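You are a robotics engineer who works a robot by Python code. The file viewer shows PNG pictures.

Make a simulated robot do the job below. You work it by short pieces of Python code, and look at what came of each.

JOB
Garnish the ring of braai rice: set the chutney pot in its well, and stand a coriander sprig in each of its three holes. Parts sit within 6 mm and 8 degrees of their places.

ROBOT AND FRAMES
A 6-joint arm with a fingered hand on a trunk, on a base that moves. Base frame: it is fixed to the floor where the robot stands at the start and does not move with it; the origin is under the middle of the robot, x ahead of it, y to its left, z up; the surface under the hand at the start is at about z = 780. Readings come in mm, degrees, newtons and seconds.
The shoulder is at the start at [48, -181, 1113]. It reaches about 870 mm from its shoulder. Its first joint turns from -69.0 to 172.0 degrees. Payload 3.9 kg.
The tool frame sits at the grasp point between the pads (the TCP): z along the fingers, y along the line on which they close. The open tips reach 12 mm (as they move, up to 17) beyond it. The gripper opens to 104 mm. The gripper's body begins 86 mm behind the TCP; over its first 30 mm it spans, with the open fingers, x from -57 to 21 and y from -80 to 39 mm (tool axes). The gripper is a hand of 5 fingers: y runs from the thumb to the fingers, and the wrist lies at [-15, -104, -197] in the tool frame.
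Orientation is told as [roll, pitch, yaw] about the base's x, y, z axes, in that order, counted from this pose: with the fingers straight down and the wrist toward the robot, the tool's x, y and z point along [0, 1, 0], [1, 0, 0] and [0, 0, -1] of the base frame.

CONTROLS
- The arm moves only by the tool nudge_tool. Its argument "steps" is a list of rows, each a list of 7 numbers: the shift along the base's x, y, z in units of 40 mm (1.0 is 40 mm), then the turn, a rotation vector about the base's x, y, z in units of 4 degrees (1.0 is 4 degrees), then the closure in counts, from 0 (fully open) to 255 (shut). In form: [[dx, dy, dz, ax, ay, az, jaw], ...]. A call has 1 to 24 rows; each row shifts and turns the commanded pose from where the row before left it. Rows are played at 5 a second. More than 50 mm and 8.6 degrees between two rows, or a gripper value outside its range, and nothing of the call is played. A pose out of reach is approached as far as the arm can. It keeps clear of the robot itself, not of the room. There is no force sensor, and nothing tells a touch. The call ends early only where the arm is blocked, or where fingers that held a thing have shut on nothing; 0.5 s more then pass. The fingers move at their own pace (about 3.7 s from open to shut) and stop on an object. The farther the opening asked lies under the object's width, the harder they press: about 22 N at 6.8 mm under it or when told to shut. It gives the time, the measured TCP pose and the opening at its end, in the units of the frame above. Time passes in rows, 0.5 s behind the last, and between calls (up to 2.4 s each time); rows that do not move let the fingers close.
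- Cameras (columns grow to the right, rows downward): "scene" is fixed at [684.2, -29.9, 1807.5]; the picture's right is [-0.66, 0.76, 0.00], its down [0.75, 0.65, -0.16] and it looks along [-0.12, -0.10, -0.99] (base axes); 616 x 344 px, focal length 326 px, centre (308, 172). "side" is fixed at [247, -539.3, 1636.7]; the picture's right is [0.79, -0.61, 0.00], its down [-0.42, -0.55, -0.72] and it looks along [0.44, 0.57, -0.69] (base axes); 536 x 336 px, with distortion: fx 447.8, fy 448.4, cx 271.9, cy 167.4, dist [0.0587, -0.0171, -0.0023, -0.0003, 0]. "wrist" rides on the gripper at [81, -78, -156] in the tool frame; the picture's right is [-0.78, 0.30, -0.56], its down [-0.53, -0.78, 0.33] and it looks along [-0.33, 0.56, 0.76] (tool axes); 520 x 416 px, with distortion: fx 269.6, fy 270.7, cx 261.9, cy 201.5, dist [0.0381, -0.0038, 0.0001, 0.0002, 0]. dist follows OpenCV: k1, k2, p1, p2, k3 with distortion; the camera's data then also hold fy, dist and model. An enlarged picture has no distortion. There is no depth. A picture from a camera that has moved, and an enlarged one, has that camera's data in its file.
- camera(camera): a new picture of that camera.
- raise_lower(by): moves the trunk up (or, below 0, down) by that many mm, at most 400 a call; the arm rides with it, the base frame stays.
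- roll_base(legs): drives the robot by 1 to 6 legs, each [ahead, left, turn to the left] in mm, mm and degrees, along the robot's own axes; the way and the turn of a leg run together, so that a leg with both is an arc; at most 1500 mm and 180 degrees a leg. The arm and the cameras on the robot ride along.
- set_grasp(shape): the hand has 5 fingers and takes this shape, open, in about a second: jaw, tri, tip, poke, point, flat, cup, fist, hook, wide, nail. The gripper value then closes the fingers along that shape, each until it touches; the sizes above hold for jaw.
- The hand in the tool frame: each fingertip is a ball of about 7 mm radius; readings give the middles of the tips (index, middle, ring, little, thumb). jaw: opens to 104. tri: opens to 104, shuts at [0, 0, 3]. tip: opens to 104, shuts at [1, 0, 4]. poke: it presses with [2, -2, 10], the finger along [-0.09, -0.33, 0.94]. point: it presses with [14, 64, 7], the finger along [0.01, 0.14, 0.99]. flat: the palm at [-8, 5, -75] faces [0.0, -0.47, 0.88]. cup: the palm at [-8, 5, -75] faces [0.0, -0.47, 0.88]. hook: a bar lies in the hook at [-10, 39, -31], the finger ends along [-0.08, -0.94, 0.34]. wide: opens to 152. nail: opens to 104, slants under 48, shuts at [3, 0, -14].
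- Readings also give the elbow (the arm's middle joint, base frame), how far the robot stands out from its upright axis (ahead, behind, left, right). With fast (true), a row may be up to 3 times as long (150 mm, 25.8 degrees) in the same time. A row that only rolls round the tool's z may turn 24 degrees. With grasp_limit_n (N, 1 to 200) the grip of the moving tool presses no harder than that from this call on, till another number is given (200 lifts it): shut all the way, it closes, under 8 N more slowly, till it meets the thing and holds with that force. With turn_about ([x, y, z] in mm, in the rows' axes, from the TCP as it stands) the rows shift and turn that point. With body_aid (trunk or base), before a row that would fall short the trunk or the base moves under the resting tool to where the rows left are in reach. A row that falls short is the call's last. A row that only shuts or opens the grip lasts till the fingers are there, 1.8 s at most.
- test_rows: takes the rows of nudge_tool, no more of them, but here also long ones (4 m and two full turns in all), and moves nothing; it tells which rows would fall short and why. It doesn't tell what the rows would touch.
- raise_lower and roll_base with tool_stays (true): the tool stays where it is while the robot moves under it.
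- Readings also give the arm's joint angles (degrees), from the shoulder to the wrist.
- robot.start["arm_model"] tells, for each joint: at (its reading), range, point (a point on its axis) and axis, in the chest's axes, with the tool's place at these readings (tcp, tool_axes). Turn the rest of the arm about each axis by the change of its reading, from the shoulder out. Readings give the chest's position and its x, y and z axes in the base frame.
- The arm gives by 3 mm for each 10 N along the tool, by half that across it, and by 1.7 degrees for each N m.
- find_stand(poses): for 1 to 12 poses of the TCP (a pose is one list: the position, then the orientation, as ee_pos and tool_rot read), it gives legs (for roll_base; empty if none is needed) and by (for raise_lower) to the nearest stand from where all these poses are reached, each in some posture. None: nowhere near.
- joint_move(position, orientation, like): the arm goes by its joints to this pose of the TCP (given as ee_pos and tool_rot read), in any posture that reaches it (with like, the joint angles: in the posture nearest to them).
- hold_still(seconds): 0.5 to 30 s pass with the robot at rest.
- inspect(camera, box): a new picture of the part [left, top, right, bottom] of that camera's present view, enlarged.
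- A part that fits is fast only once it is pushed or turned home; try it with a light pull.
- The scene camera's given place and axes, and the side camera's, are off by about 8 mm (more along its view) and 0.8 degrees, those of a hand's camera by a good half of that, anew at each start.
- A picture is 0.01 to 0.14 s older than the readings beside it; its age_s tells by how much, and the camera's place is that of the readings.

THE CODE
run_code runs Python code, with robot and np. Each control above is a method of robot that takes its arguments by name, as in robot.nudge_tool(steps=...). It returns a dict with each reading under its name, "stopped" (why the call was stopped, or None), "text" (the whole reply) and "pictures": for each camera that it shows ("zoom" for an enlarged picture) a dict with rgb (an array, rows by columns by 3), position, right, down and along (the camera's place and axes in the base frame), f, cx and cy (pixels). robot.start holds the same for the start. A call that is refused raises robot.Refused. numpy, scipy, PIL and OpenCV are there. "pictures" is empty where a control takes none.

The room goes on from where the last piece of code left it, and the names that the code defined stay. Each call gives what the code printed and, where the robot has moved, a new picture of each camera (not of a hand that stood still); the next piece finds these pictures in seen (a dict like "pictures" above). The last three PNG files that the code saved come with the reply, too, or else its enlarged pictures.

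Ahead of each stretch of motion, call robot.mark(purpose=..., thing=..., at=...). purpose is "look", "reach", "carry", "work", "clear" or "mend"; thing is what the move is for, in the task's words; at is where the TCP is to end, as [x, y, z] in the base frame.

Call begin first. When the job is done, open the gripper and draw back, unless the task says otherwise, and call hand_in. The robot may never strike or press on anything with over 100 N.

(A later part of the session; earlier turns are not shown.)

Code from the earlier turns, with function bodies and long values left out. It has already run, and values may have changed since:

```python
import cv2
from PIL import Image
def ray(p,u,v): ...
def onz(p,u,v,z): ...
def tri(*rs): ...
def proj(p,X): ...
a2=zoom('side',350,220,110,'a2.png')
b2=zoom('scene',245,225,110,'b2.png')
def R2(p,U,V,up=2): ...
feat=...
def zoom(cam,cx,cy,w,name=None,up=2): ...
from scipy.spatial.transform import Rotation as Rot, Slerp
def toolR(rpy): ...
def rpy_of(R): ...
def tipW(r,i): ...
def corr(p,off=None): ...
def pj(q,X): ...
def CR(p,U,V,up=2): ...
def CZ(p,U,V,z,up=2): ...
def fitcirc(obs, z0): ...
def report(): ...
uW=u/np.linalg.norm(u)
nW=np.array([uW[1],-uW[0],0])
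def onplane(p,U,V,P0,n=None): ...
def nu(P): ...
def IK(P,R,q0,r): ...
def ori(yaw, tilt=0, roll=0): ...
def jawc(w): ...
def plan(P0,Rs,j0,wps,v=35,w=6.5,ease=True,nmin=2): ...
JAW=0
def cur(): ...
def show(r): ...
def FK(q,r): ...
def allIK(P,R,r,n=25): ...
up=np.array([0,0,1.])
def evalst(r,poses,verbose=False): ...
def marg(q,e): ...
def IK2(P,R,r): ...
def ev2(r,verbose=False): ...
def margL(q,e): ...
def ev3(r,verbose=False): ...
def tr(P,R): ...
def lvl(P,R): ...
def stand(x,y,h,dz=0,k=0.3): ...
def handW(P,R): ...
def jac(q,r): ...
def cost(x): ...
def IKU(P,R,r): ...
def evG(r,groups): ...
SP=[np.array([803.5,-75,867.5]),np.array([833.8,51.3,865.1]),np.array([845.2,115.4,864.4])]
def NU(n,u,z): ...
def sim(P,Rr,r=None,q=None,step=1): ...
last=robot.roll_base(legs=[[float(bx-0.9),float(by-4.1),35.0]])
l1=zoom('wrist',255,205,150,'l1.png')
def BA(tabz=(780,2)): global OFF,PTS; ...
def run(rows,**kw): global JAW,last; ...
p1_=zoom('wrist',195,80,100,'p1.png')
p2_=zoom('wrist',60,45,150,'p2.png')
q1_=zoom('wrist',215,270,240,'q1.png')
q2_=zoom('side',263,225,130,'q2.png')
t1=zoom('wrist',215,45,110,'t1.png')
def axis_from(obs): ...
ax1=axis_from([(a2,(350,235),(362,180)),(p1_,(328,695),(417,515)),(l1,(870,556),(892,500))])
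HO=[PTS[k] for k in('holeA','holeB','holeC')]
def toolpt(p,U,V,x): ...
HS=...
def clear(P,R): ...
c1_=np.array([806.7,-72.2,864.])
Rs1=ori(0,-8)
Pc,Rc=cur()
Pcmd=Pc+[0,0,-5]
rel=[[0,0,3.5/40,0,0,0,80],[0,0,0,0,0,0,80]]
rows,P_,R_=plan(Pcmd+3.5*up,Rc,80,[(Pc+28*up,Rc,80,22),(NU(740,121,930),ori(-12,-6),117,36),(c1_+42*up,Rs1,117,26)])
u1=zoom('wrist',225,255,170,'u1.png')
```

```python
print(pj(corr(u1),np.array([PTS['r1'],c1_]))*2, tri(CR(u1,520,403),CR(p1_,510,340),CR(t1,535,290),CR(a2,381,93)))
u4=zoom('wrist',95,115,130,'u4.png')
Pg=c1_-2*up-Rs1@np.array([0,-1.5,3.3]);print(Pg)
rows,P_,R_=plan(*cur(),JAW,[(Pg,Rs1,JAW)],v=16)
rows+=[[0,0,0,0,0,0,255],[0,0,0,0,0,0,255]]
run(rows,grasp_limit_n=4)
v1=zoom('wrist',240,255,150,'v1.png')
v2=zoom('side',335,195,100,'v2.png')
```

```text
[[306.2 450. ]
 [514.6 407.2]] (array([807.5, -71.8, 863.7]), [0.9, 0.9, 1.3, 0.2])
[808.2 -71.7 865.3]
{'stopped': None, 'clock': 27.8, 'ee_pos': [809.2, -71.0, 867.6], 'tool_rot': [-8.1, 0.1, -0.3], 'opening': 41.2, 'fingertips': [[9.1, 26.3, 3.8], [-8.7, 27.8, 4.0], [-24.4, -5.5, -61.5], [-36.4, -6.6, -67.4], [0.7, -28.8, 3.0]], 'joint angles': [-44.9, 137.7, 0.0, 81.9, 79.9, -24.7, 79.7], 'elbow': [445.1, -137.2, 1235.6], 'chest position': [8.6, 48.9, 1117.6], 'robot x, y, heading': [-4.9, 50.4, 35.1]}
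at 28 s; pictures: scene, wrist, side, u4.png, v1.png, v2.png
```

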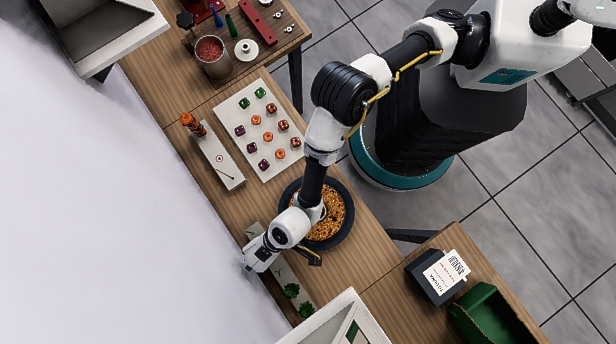

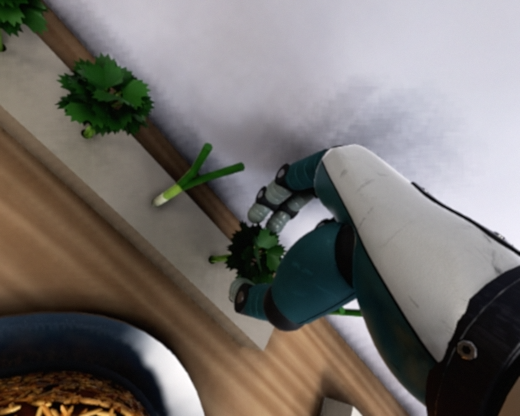

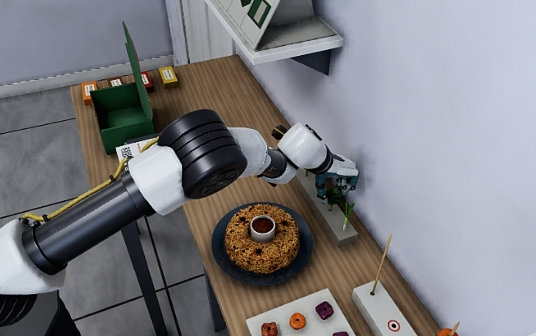

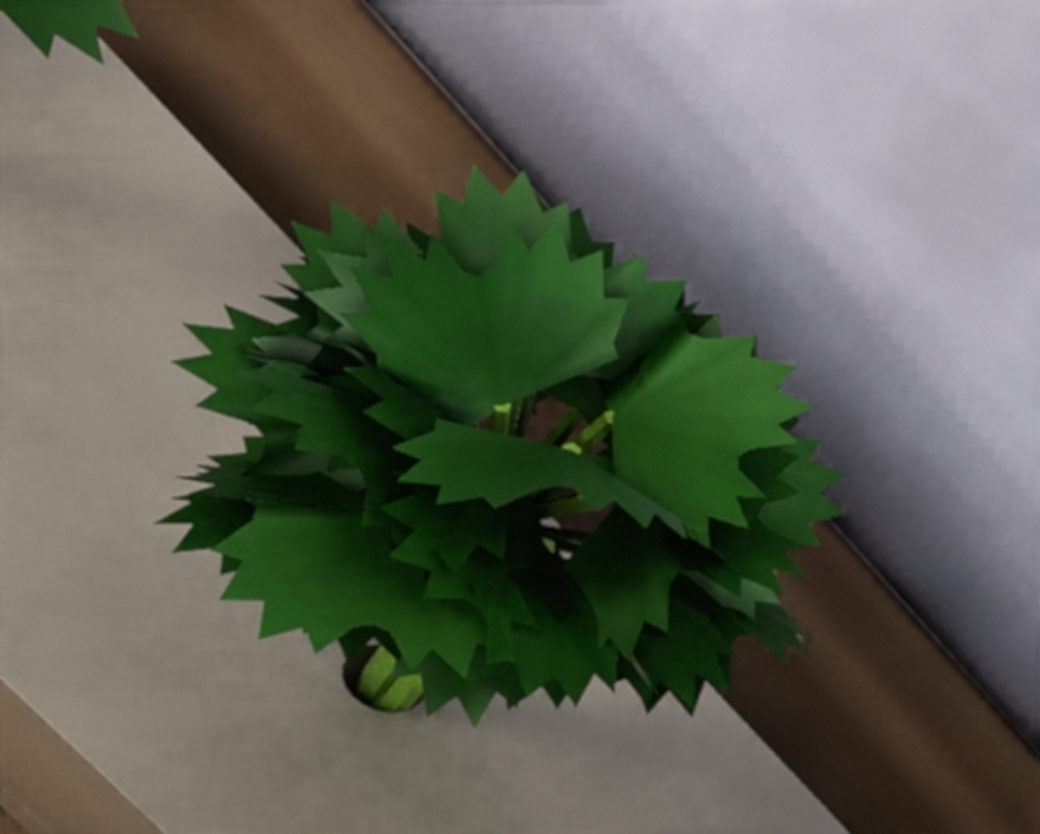

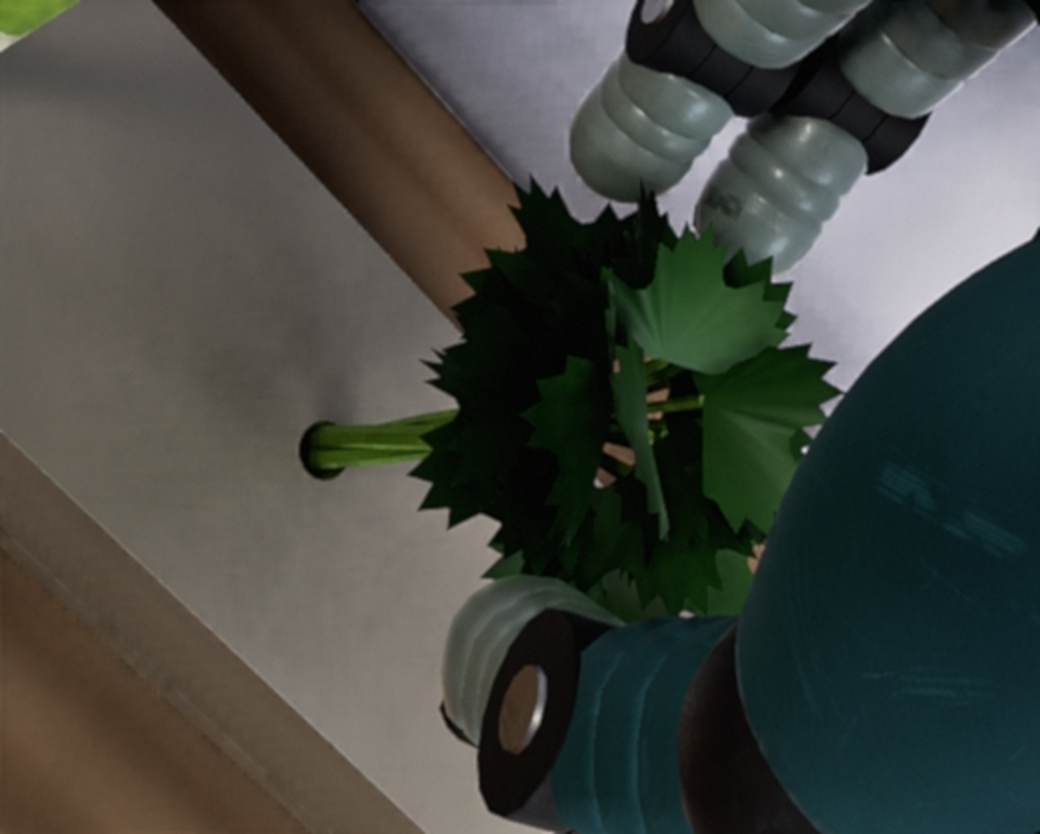

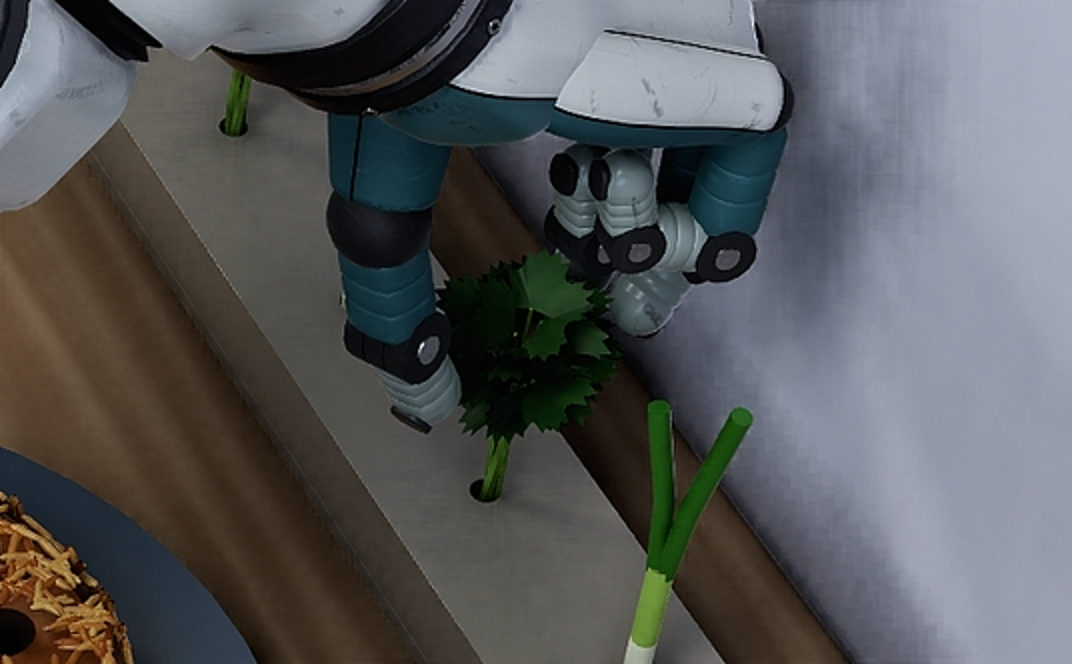

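```python
r=robot.camera(camera='wrist');print(r['text'])
v1=zoom('wrist',240,255,150,'v1.png')
v2=zoom('side',335,195,100,'v2.png')
```

```text
taken
at 28 s; pictures: v1.png, v2.png
```

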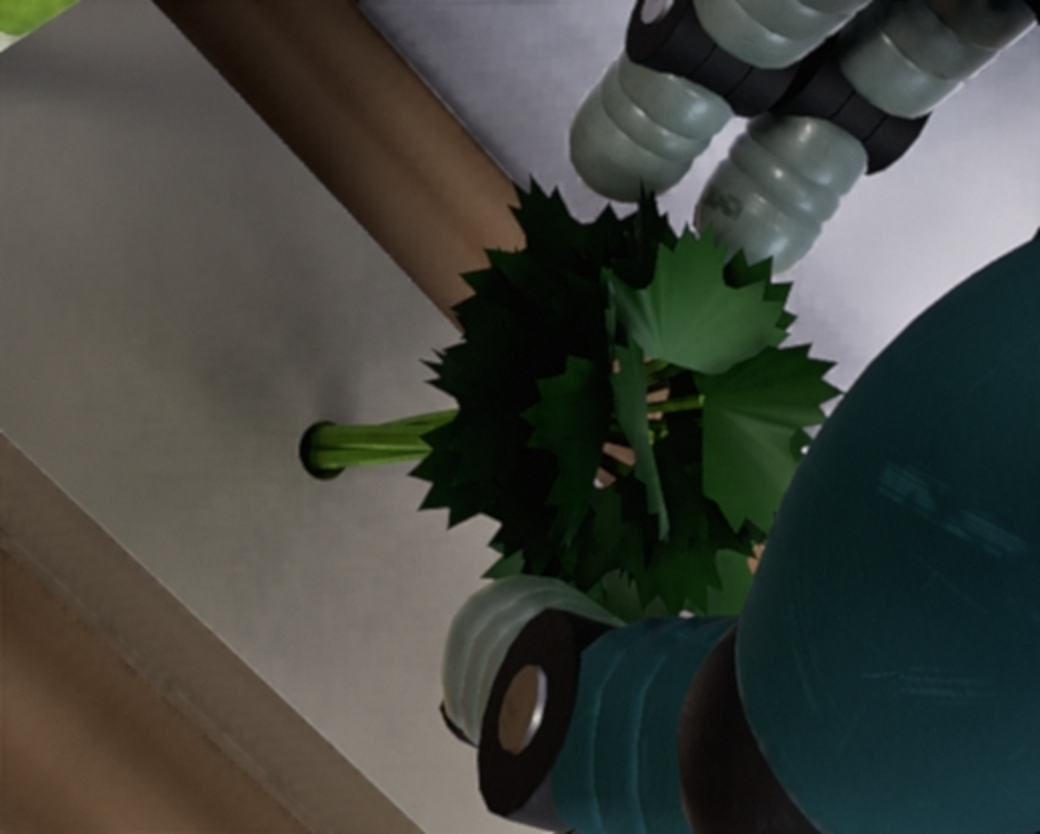

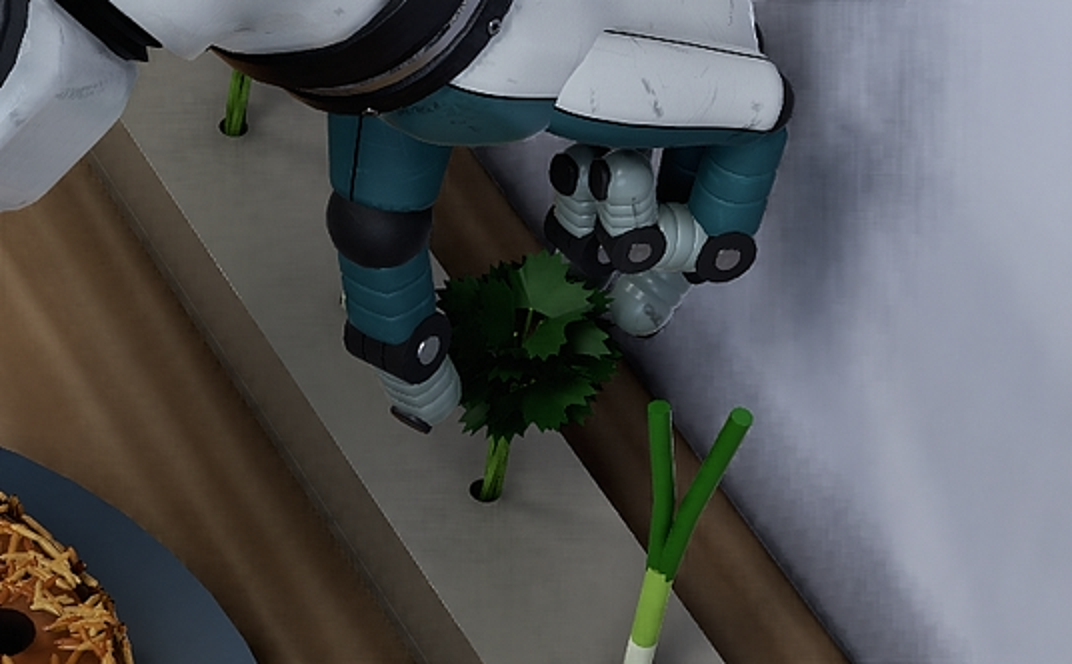

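```python
run([[0,0,0,0,0,0,255]]*2)
v1=zoom('wrist',240,255,150,'v1.png')
v2=zoom('side',335,195,100,'v2.png')
```

```text
{'stopped': None, 'clock': 28.3, 'ee_pos': [809.2, -71.1, 867.6], 'tool_rot': [-8.2, 0.1, -0.2], 'opening': 41.2, 'fingertips': [[9.1, 26.3, 3.8], [-8.7, 27.8, 4.0], [-24.4, -5.5, -61.5], [-36.4, -6.6, -67.4], [0.7, -28.8, 3.0]], 'joint angles': [-44.9, 137.7, 0.0, 81.9, 79.9, -24.7, 79.7], 'elbow': [445.1, -137.2, 1235.6], 'chest position': [8.6, 48.9, 1117.6], 'robot x, y, heading': [-4.9, 50.4, 35.1]}
at 28 s; pictures: scene, wrist, side, v1.png, v2.png
```

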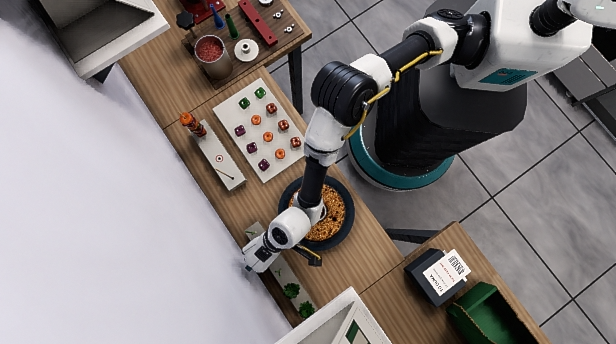

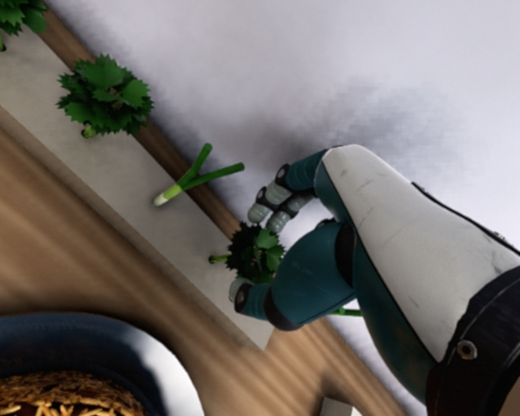

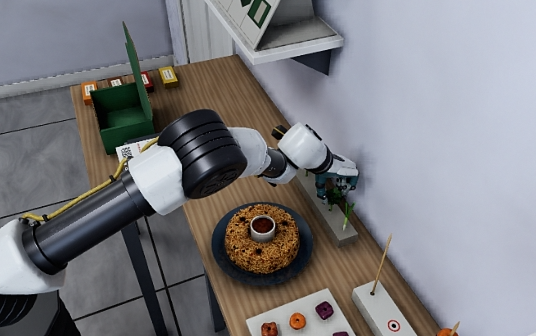

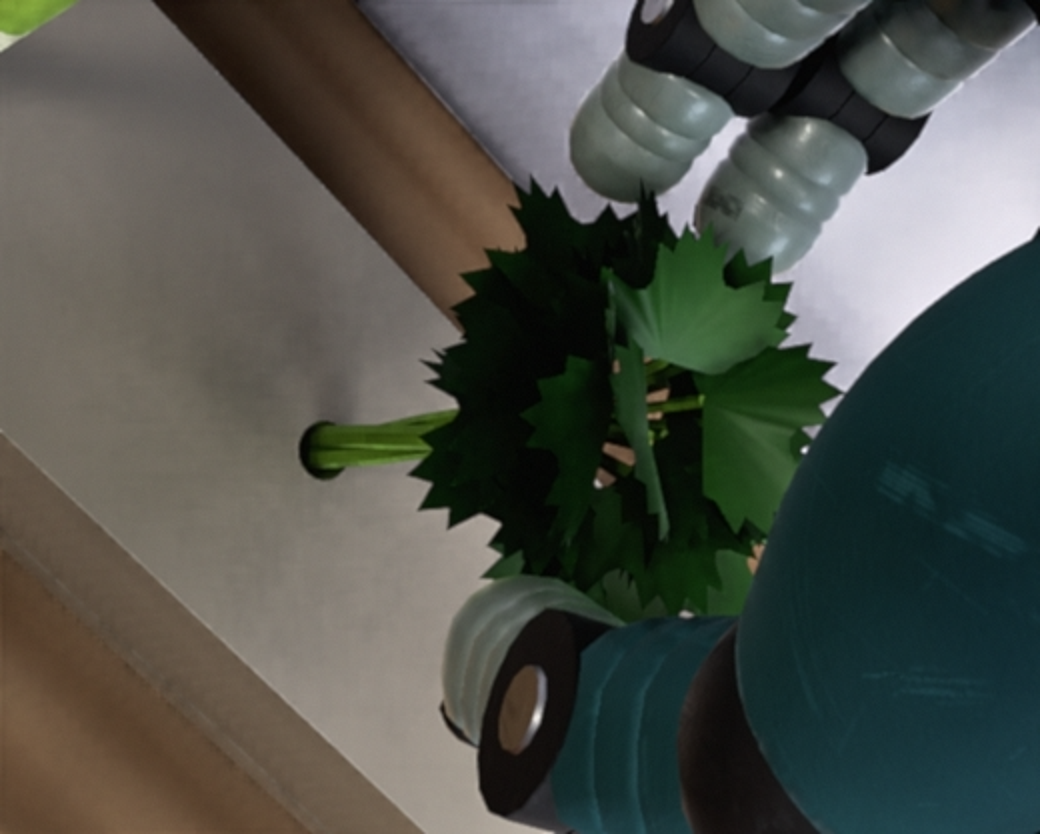

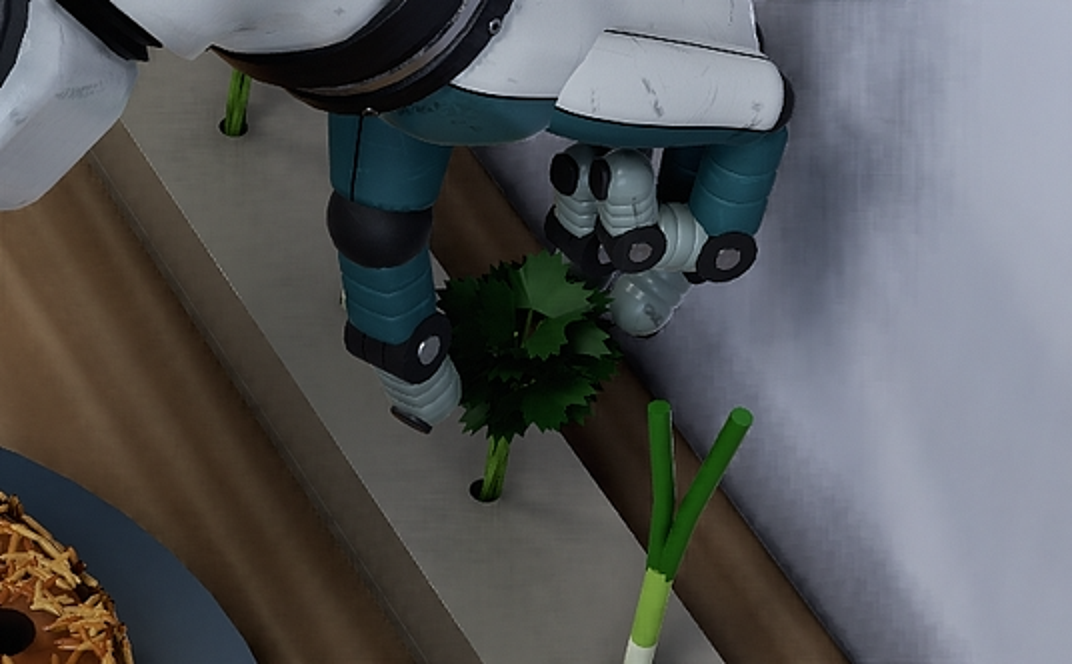

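```python
def warp(p,q):
    s=q['f']/p['f'];M=np.array([[s,0,q['cx']-.5-s*(p['cx']-.5)],[0,s,q['cy']-.5-s*(p['cy']-.5)]])
    return cv2.warpAffine(p['rgb'],M,q['rgb'].shape[1::-1],flags=cv2.INTER_CUBIC)
def gam(a,g=.6): return (255*(a/255.)**g).astype(np.uint8)
A=warp(a2,v2)[110:265,200:330];B=v2['rgb'][110:265,200:330]
mix=np.stack([A[...,1],B[...,1],B[...,1]],-1)
Image.fromarray(gam(np.hstack([A,B,mix]))).resize((1560,620),Image.BICUBIC).save('cmp.png')
```

```text
at 28 s; pictures: cmp.png
```

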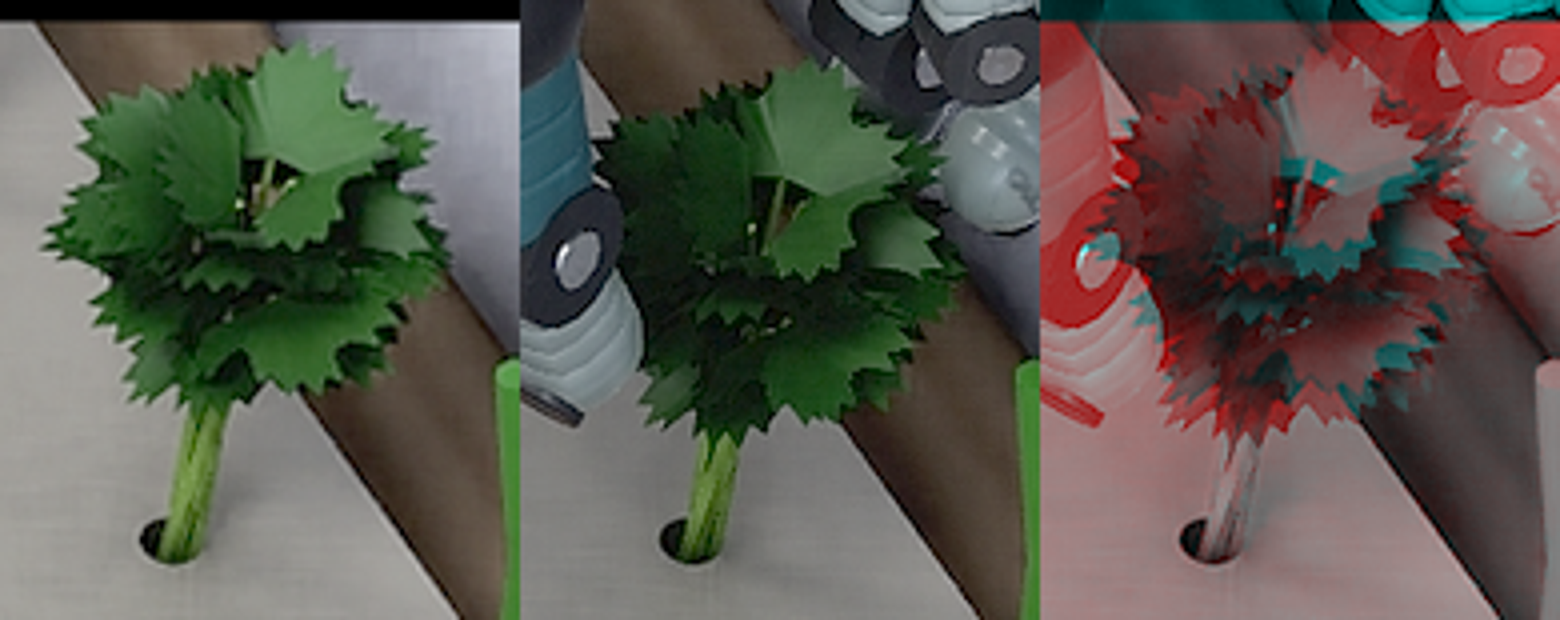

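```python
print('petiole before',tri(CR(a2,391,62),CR(p1_,560,256),CR(u1,577,383)),'after',tri(CR(v2,530,309),CR(v1,700,401)))
g1r=last
robot.mark(purpose='carry',thing='first coriander sprig',at=[583,-78,888])
run([[0,0,6/40,0,0,0,255],[0,0,9/40,0,0,0,255]],grasp_limit_n=5)
w1=zoom('wrist',240,255,150,'w1.png')
w2=zoom('side',335,195,100,'w2.png')
```

```text
petiole before (array([808.3, -73. , 874.9]), [0.4, 1.3, 1.2]) after (array([805.7, -74.3, 875.4]), [0.4, 0.4])
{'stopped': None, 'clock': 29.2, 'ee_pos': [808.6, -71.3, 882.0], 'tool_rot': [-8.2, 0.1, -0.2], 'opening': 37.5, 'fingertips': [[8.9, 24.0, 4.3], [-9.4, 24.9, 3.7], [-25.1, -5.0, -63.3], [-38.0, -6.1, -69.3], [-0.6, -28.1, 2.6]], 'joint angles': [-43.0, 138.0, 0.0, 82.1, 83.0, -25.8, 76.3], 'elbow': [441.1, -137.9, 1243.3], 'chest position': [8.6, 48.9, 1117.6], 'robot x, y, heading': [-4.9, 50.4, 35.1]}
at 29 s; pictures: scene, wrist, side, w1.png, w2.png
```

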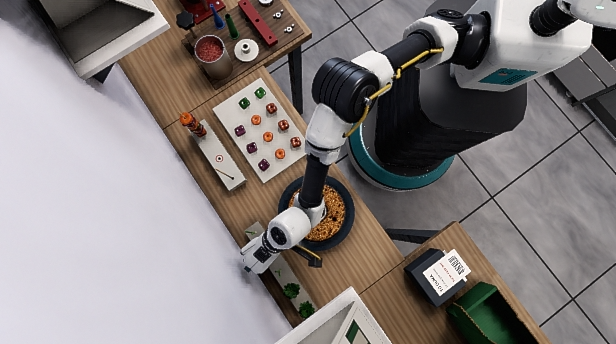

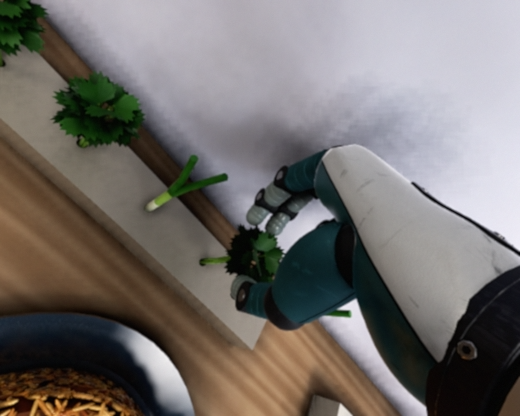

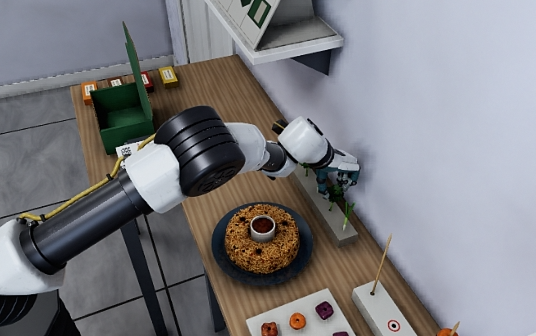

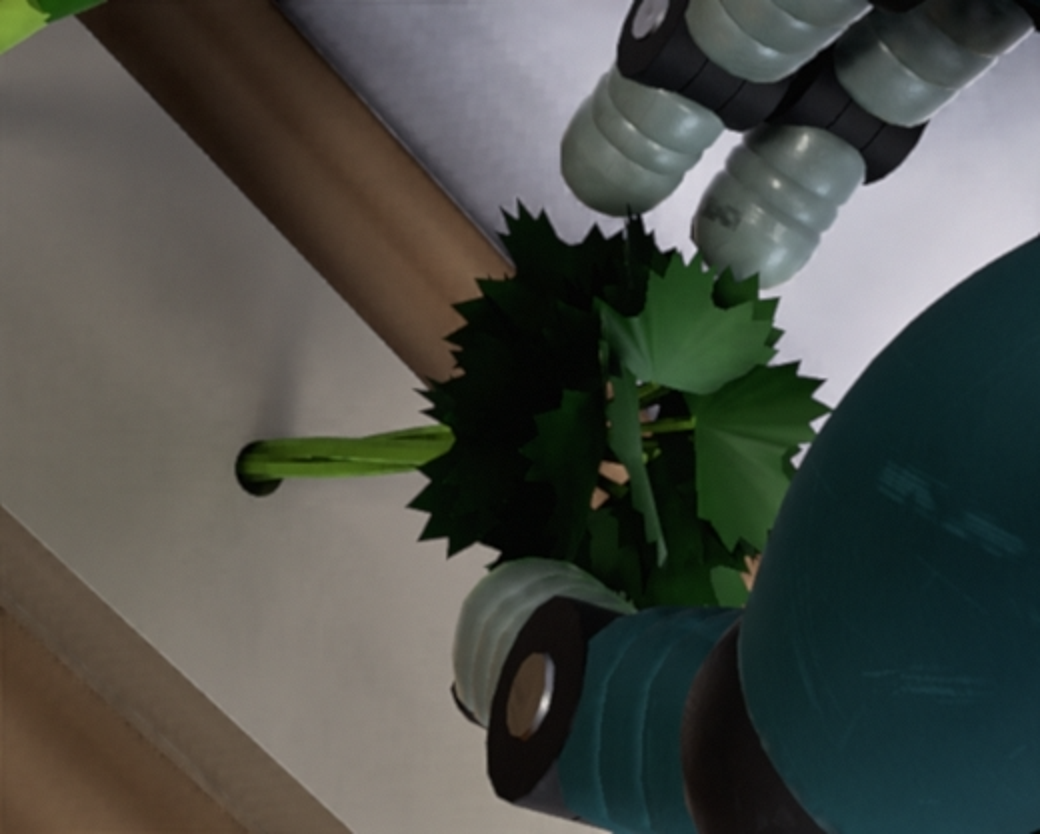

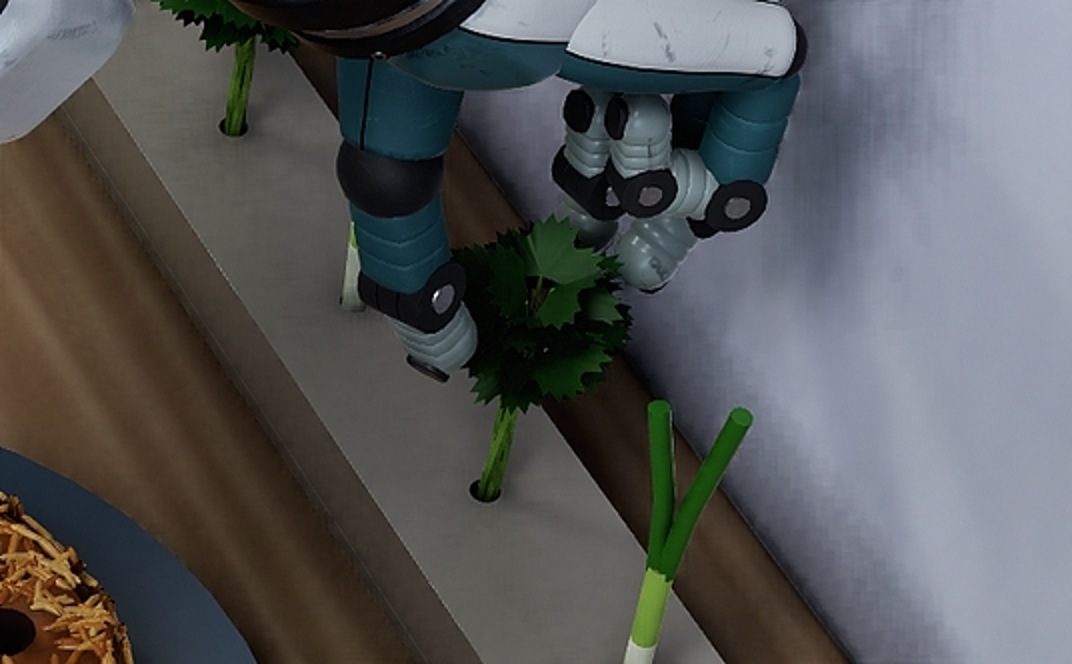

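```python
def intool(X,r=None):
    r=last if r is None else r
    return toolR(r['tool_rot']).T@(X-np.array(r['ee_pos']))
pa=tri(CR(v2,530,309),CR(v1,700,401))[0];pb=tri(CR(w2,540,278),CR(w1,692,424))
print(pa,pb,intool(pa,g1r),intool(pb[0]))
ca=tri(CR(v2,525,345),CR(v1,620,405));cb=tri(CR(w2,537,315),CR(w1,612,430));print(ca,cb,intool(ca[0],g1r),intool(cb[0]))
axb=axis_from([(w2,(490,490),(508,415)),(w1,(265,461),(430,447))])
for z in (800,811,850,877): print(axb(z),intool(axb(z)))
```

```text
[805.7 -74.3 875.4] (array([805.2, -76.4, 887.7]), [0.6, 0.6]) [-4.3 -3.5 -7.3] [-5.8 -3.4 -4.9]
(array([806.6, -73.9, 862.8]), [0.5, 0.5]) (array([806.1, -76.2, 874.9]), [0.4, 0.4]) [-2.1 -2.6  5.1] [-3.9 -2.5  7.7]
[806.4 -69.4 800. ] [13.6 -2.1 80.9]
[806.3 -70.2 811. ] [11.2 -2.2 70.1]
[805.8 -73.2 850. ] [ 2.7 -2.7 31.9]
[805.5 -75.2 877. ] [-3.1 -3.1  5.5]
at 29 s; pictures: none, as the robot has not moved
```

```python
run([[0,-.7/40,9/40,0,0,0,255]])
x1=zoom('wrist',240,255,150,'x1.png')
x2=zoom('side',335,195,100,'x2.png')
```

```text
{'stopped': None, 'clock': 29.9, 'ee_pos': [809.1, -70.2, 890.1], 'tool_rot': [-8.2, 0.1, -0.2], 'opening': 36.9, 'fingertips': [[8.9, 24.0, 4.3], [-9.4, 24.9, 3.7], [-24.4, -5.3, -62.3], [-35.3, -6.6, -68.3], [-0.6, -28.1, 2.6]], 'joint angles': [-41.8, 138.1, 0.0, 82.3, 84.6, -26.6, 74.6], 'elbow': [437.2, -139.2, 1250.3], 'chest position': [8.5, 48.9, 1117.7], 'robot x, y, heading': [-4.8, 50.4, 35.1]}
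at 30 s; pictures: scene, wrist, side, x1.png, x2.png
```

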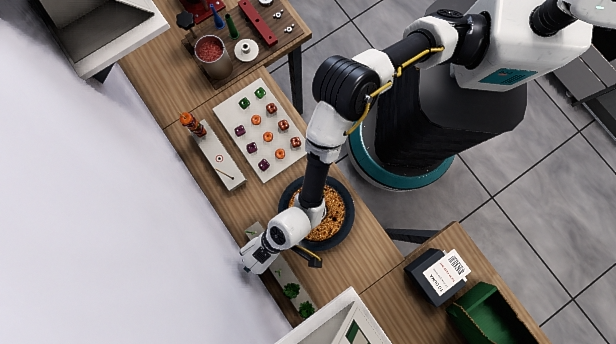

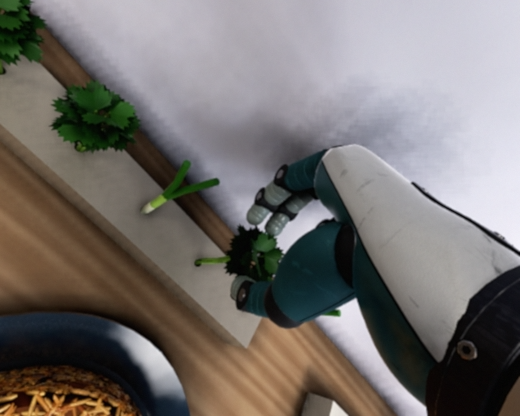

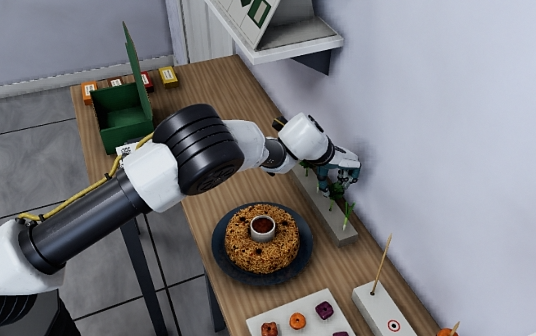

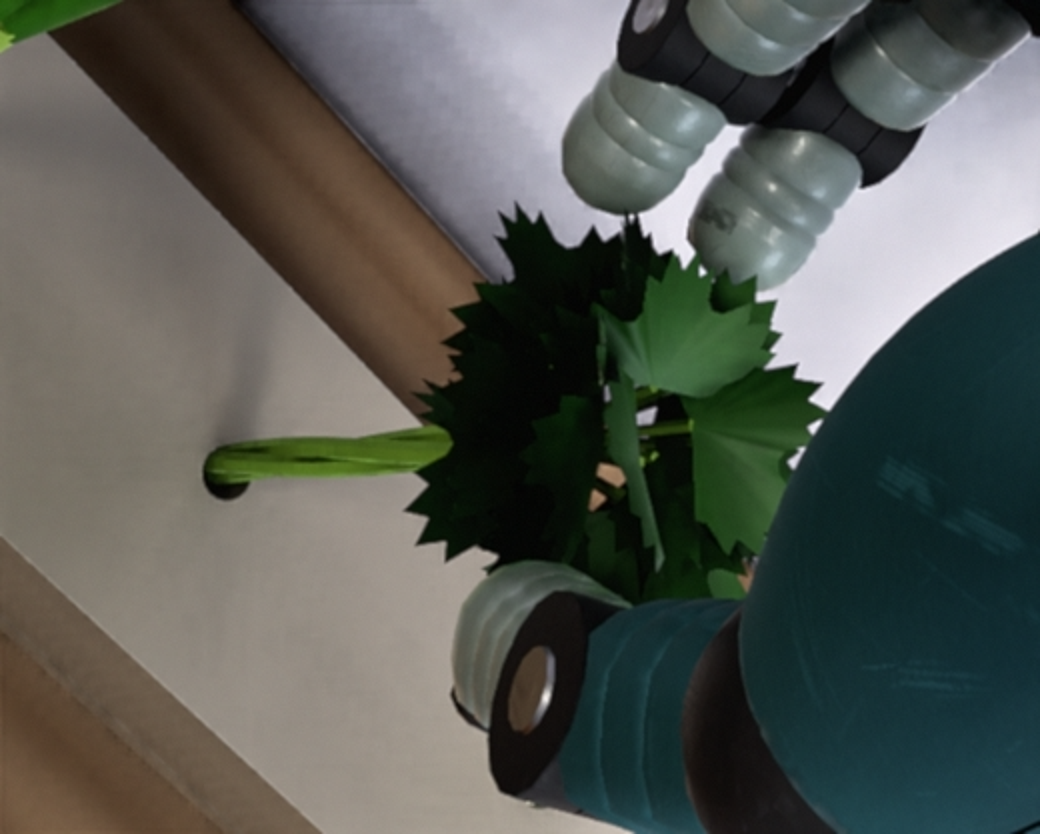

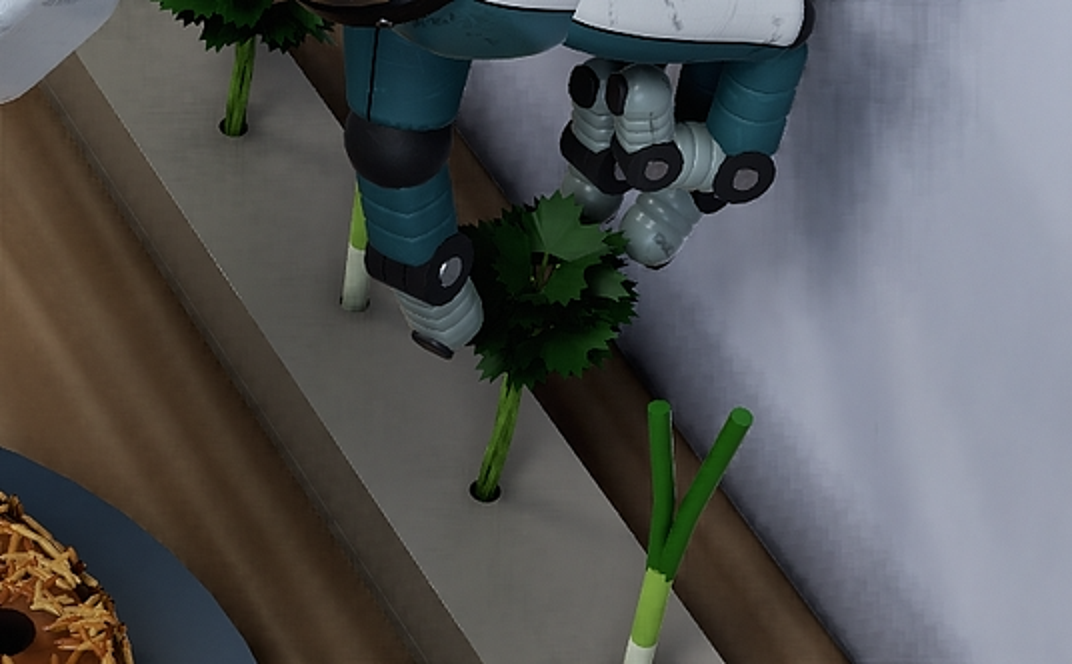

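```python
def upright(yaw,dt):
    R=ori(yaw);d=R@(dt/np.linalg.norm(dt));ax=np.cross(d,-up);a=np.arcsin(np.linalg.norm(ax))
    return Rot.from_rotvec(ax/np.linalg.norm(ax)*a).as_matrix()@R
dt=np.array([16.7,1.3,75.4]);tipT=np.array([14.7,-1.8,86])
RA=upright(-42,dt);PA=HO[0]+12*up-RA@tipT
Pc,Rc=cur()
rows,P_,R_=plan(Pc,Rc,255,[(Pc+[0,-1,20],Rc,255,16),(NU(750,98,938),upright(-10,dt),255,28),(PA+NU(35,0,6),upright(-38,dt),255,30),(PA,RA,255,18)])
sim(P_,R_,step=2);t=robot.test_rows(steps=rows+[[0,0,-1.1,0,0,0,255]])['text'];print(len(rows),t)
if t.startswith('every'):
    run(rows);print(PA)
    y1=zoom('wrist',215,265,150,'y1.png')
    y2=zoom('side',260,228,100,'y2.png')
    y3=zoom('scene',316,200,110,'y3.png')
```

```text
[802.3 126.2 890.1] [-43.2 138.6   0.   80.9  86.3 -25.8  73.4] 0.0 det 0.46 wall 7.0
[802.3 125.  911.6] [-40.5 139.    0.   81.   90.2 -28.   69.5] 0.0 det 0.48 wall 6.0
[761.8 102.2 936.5] [-30.5 135.8   0.   93.   81.2 -42.3  80.3] 0.0 det 0.65 on1 34.0
[709.   87.4 938.1] [-24.  133.8   0.  105.   77.1 -55.4  95. ] 0.0 det 0.68 on1 49.0
[652.4  73.  938.2] [-18.8 133.1   0.  115.7  78.8 -66.7 109.3] 0.0 det 0.6 shL 86.0
[610.9  64.3 937.1] [-16.3 134.3   0.  122.4  82.9 -72.2 119.8] 0.0 det 0.52 shL 99.0
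[589.8  66.1 932.2] [-16.4 136.5   0.  125.6  85.  -72.2 125. ] 0.0 det 0.48 shL 110.0
12 every row is in reach
fingertips at the last pose, as now bent (base frame): [[611.0, -89.0, 883.0], [600.0, -102.0, 887.0], [577.0, -84.0, 955.0], [570.0, -90.0, 963.0], [567.0, -60.0, 886.0]]
{'stopped': 'stopped in row 5: the held thing left the tool; the commanded pose is now the measured one', 'clock': 31.1, 'ee_pos': [752.6, -85.0, 938.3], 'tool_rot': [-11.7, 0.7, -10.2], 'opening': 14.8, 'fingertips': [[7.7, 13.6, 4.9], [-9.3, 14.8, 3.9], [-24.8, -6.9, -55.9], [-36.8, -8.3, -61.9], [0.6, -17.8, 3.2]], 'joint angles': [-27.7, 135.0, 0.0, 96.8, 78.6, -45.8, 84.1], 'elbow': [406.3, -174.5, 1281.6], 'chest position': [7.1, 48.0, 1117.4], 'robot x, y, heading': [-4.9, 50.4, 35.1]}
[588.4 -77.5 932.2]
at 31 s; pictures: scene, wrist, side, y1.png, y2.png, y3.png
```

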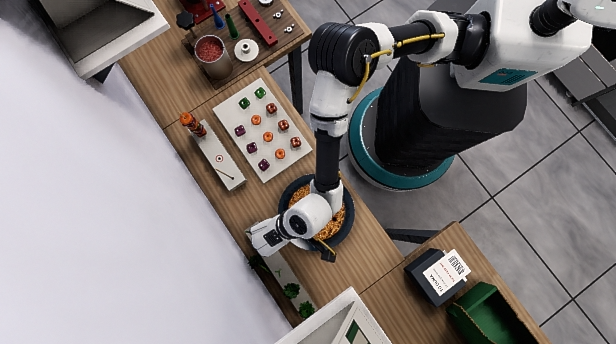

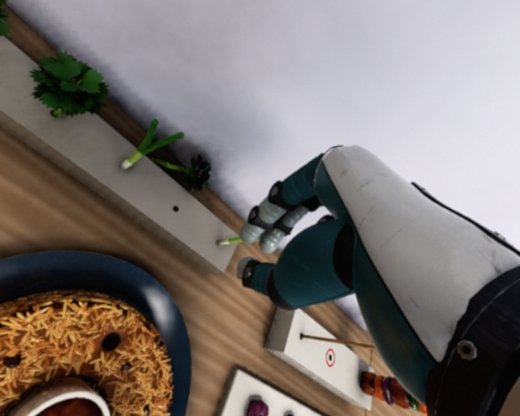

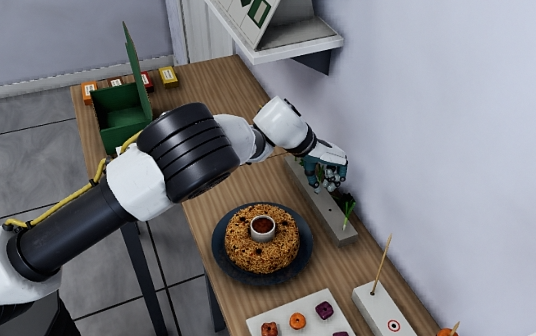

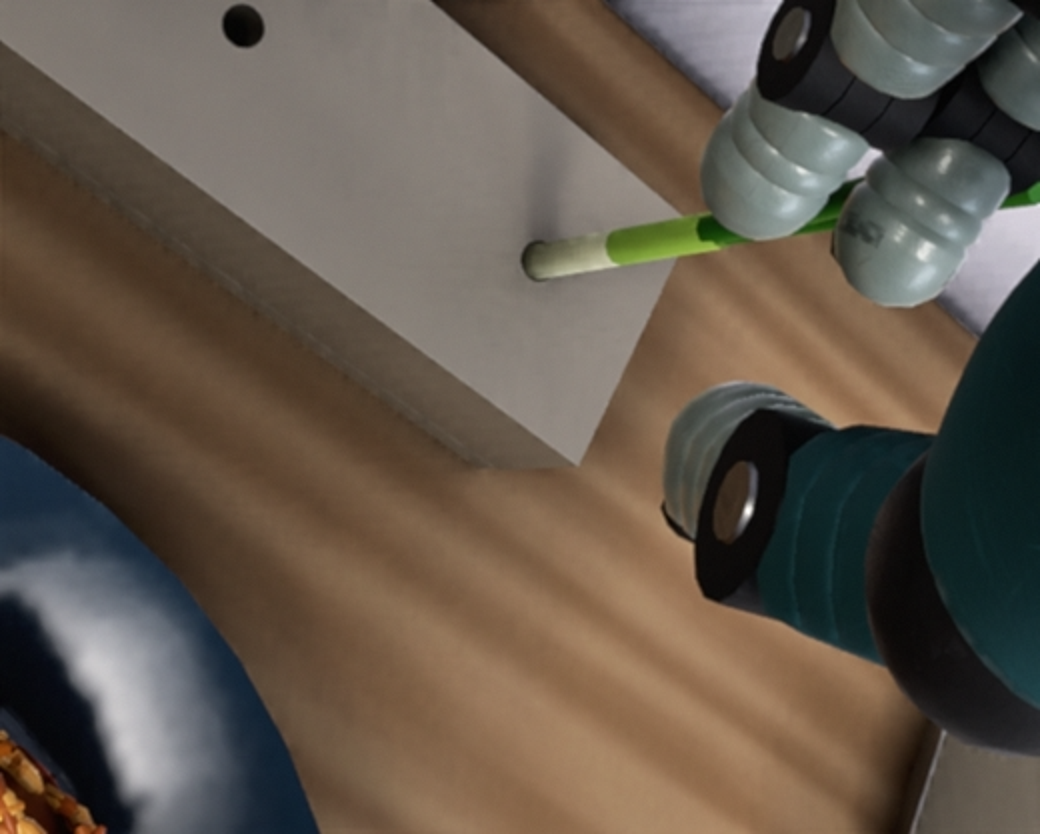

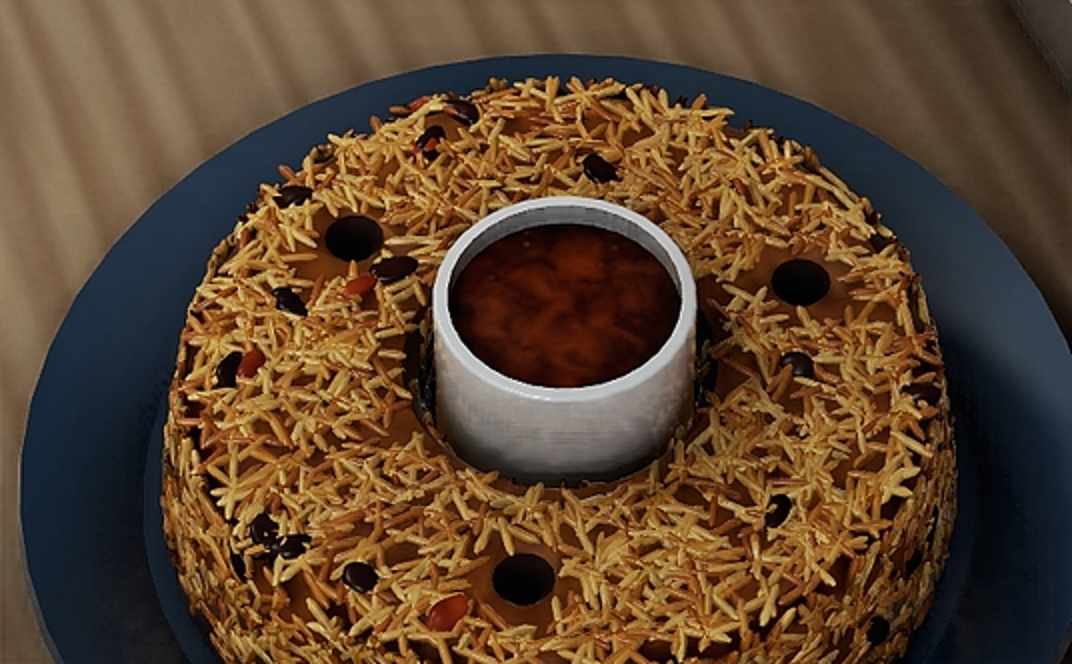

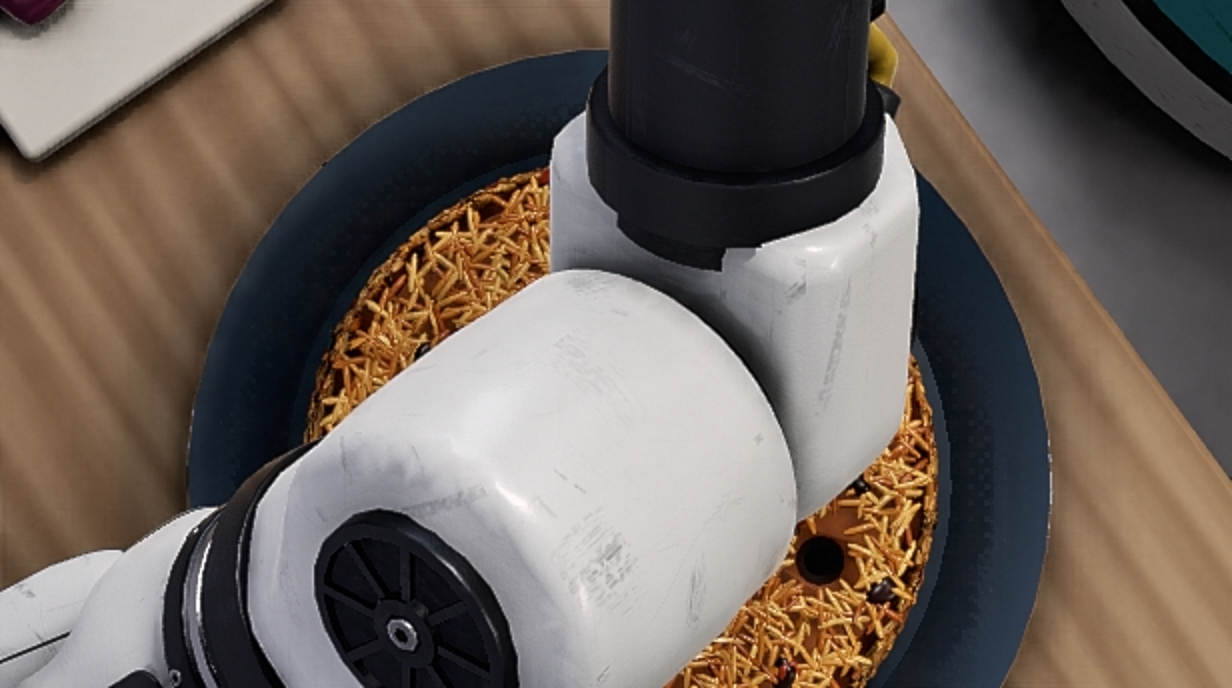

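```python
def zg(cam,cx,cy,w,name,g=.65):
    z=zoom(cam,cx,cy,w);im=Image.fromarray(gam(z['rgb'],g));im.resize((im.width*2,im.height*2),Image.BICUBIC).save(name);return z
z1=zg('wrist',175,170,120,'z1.png')
z2=zg('side',340,195,90,'z2.png')
z3=zg('scene',265,268,103,'z3.png')
```

```text
at 31 s; pictures: z1.png, z2.png, z3.png
```

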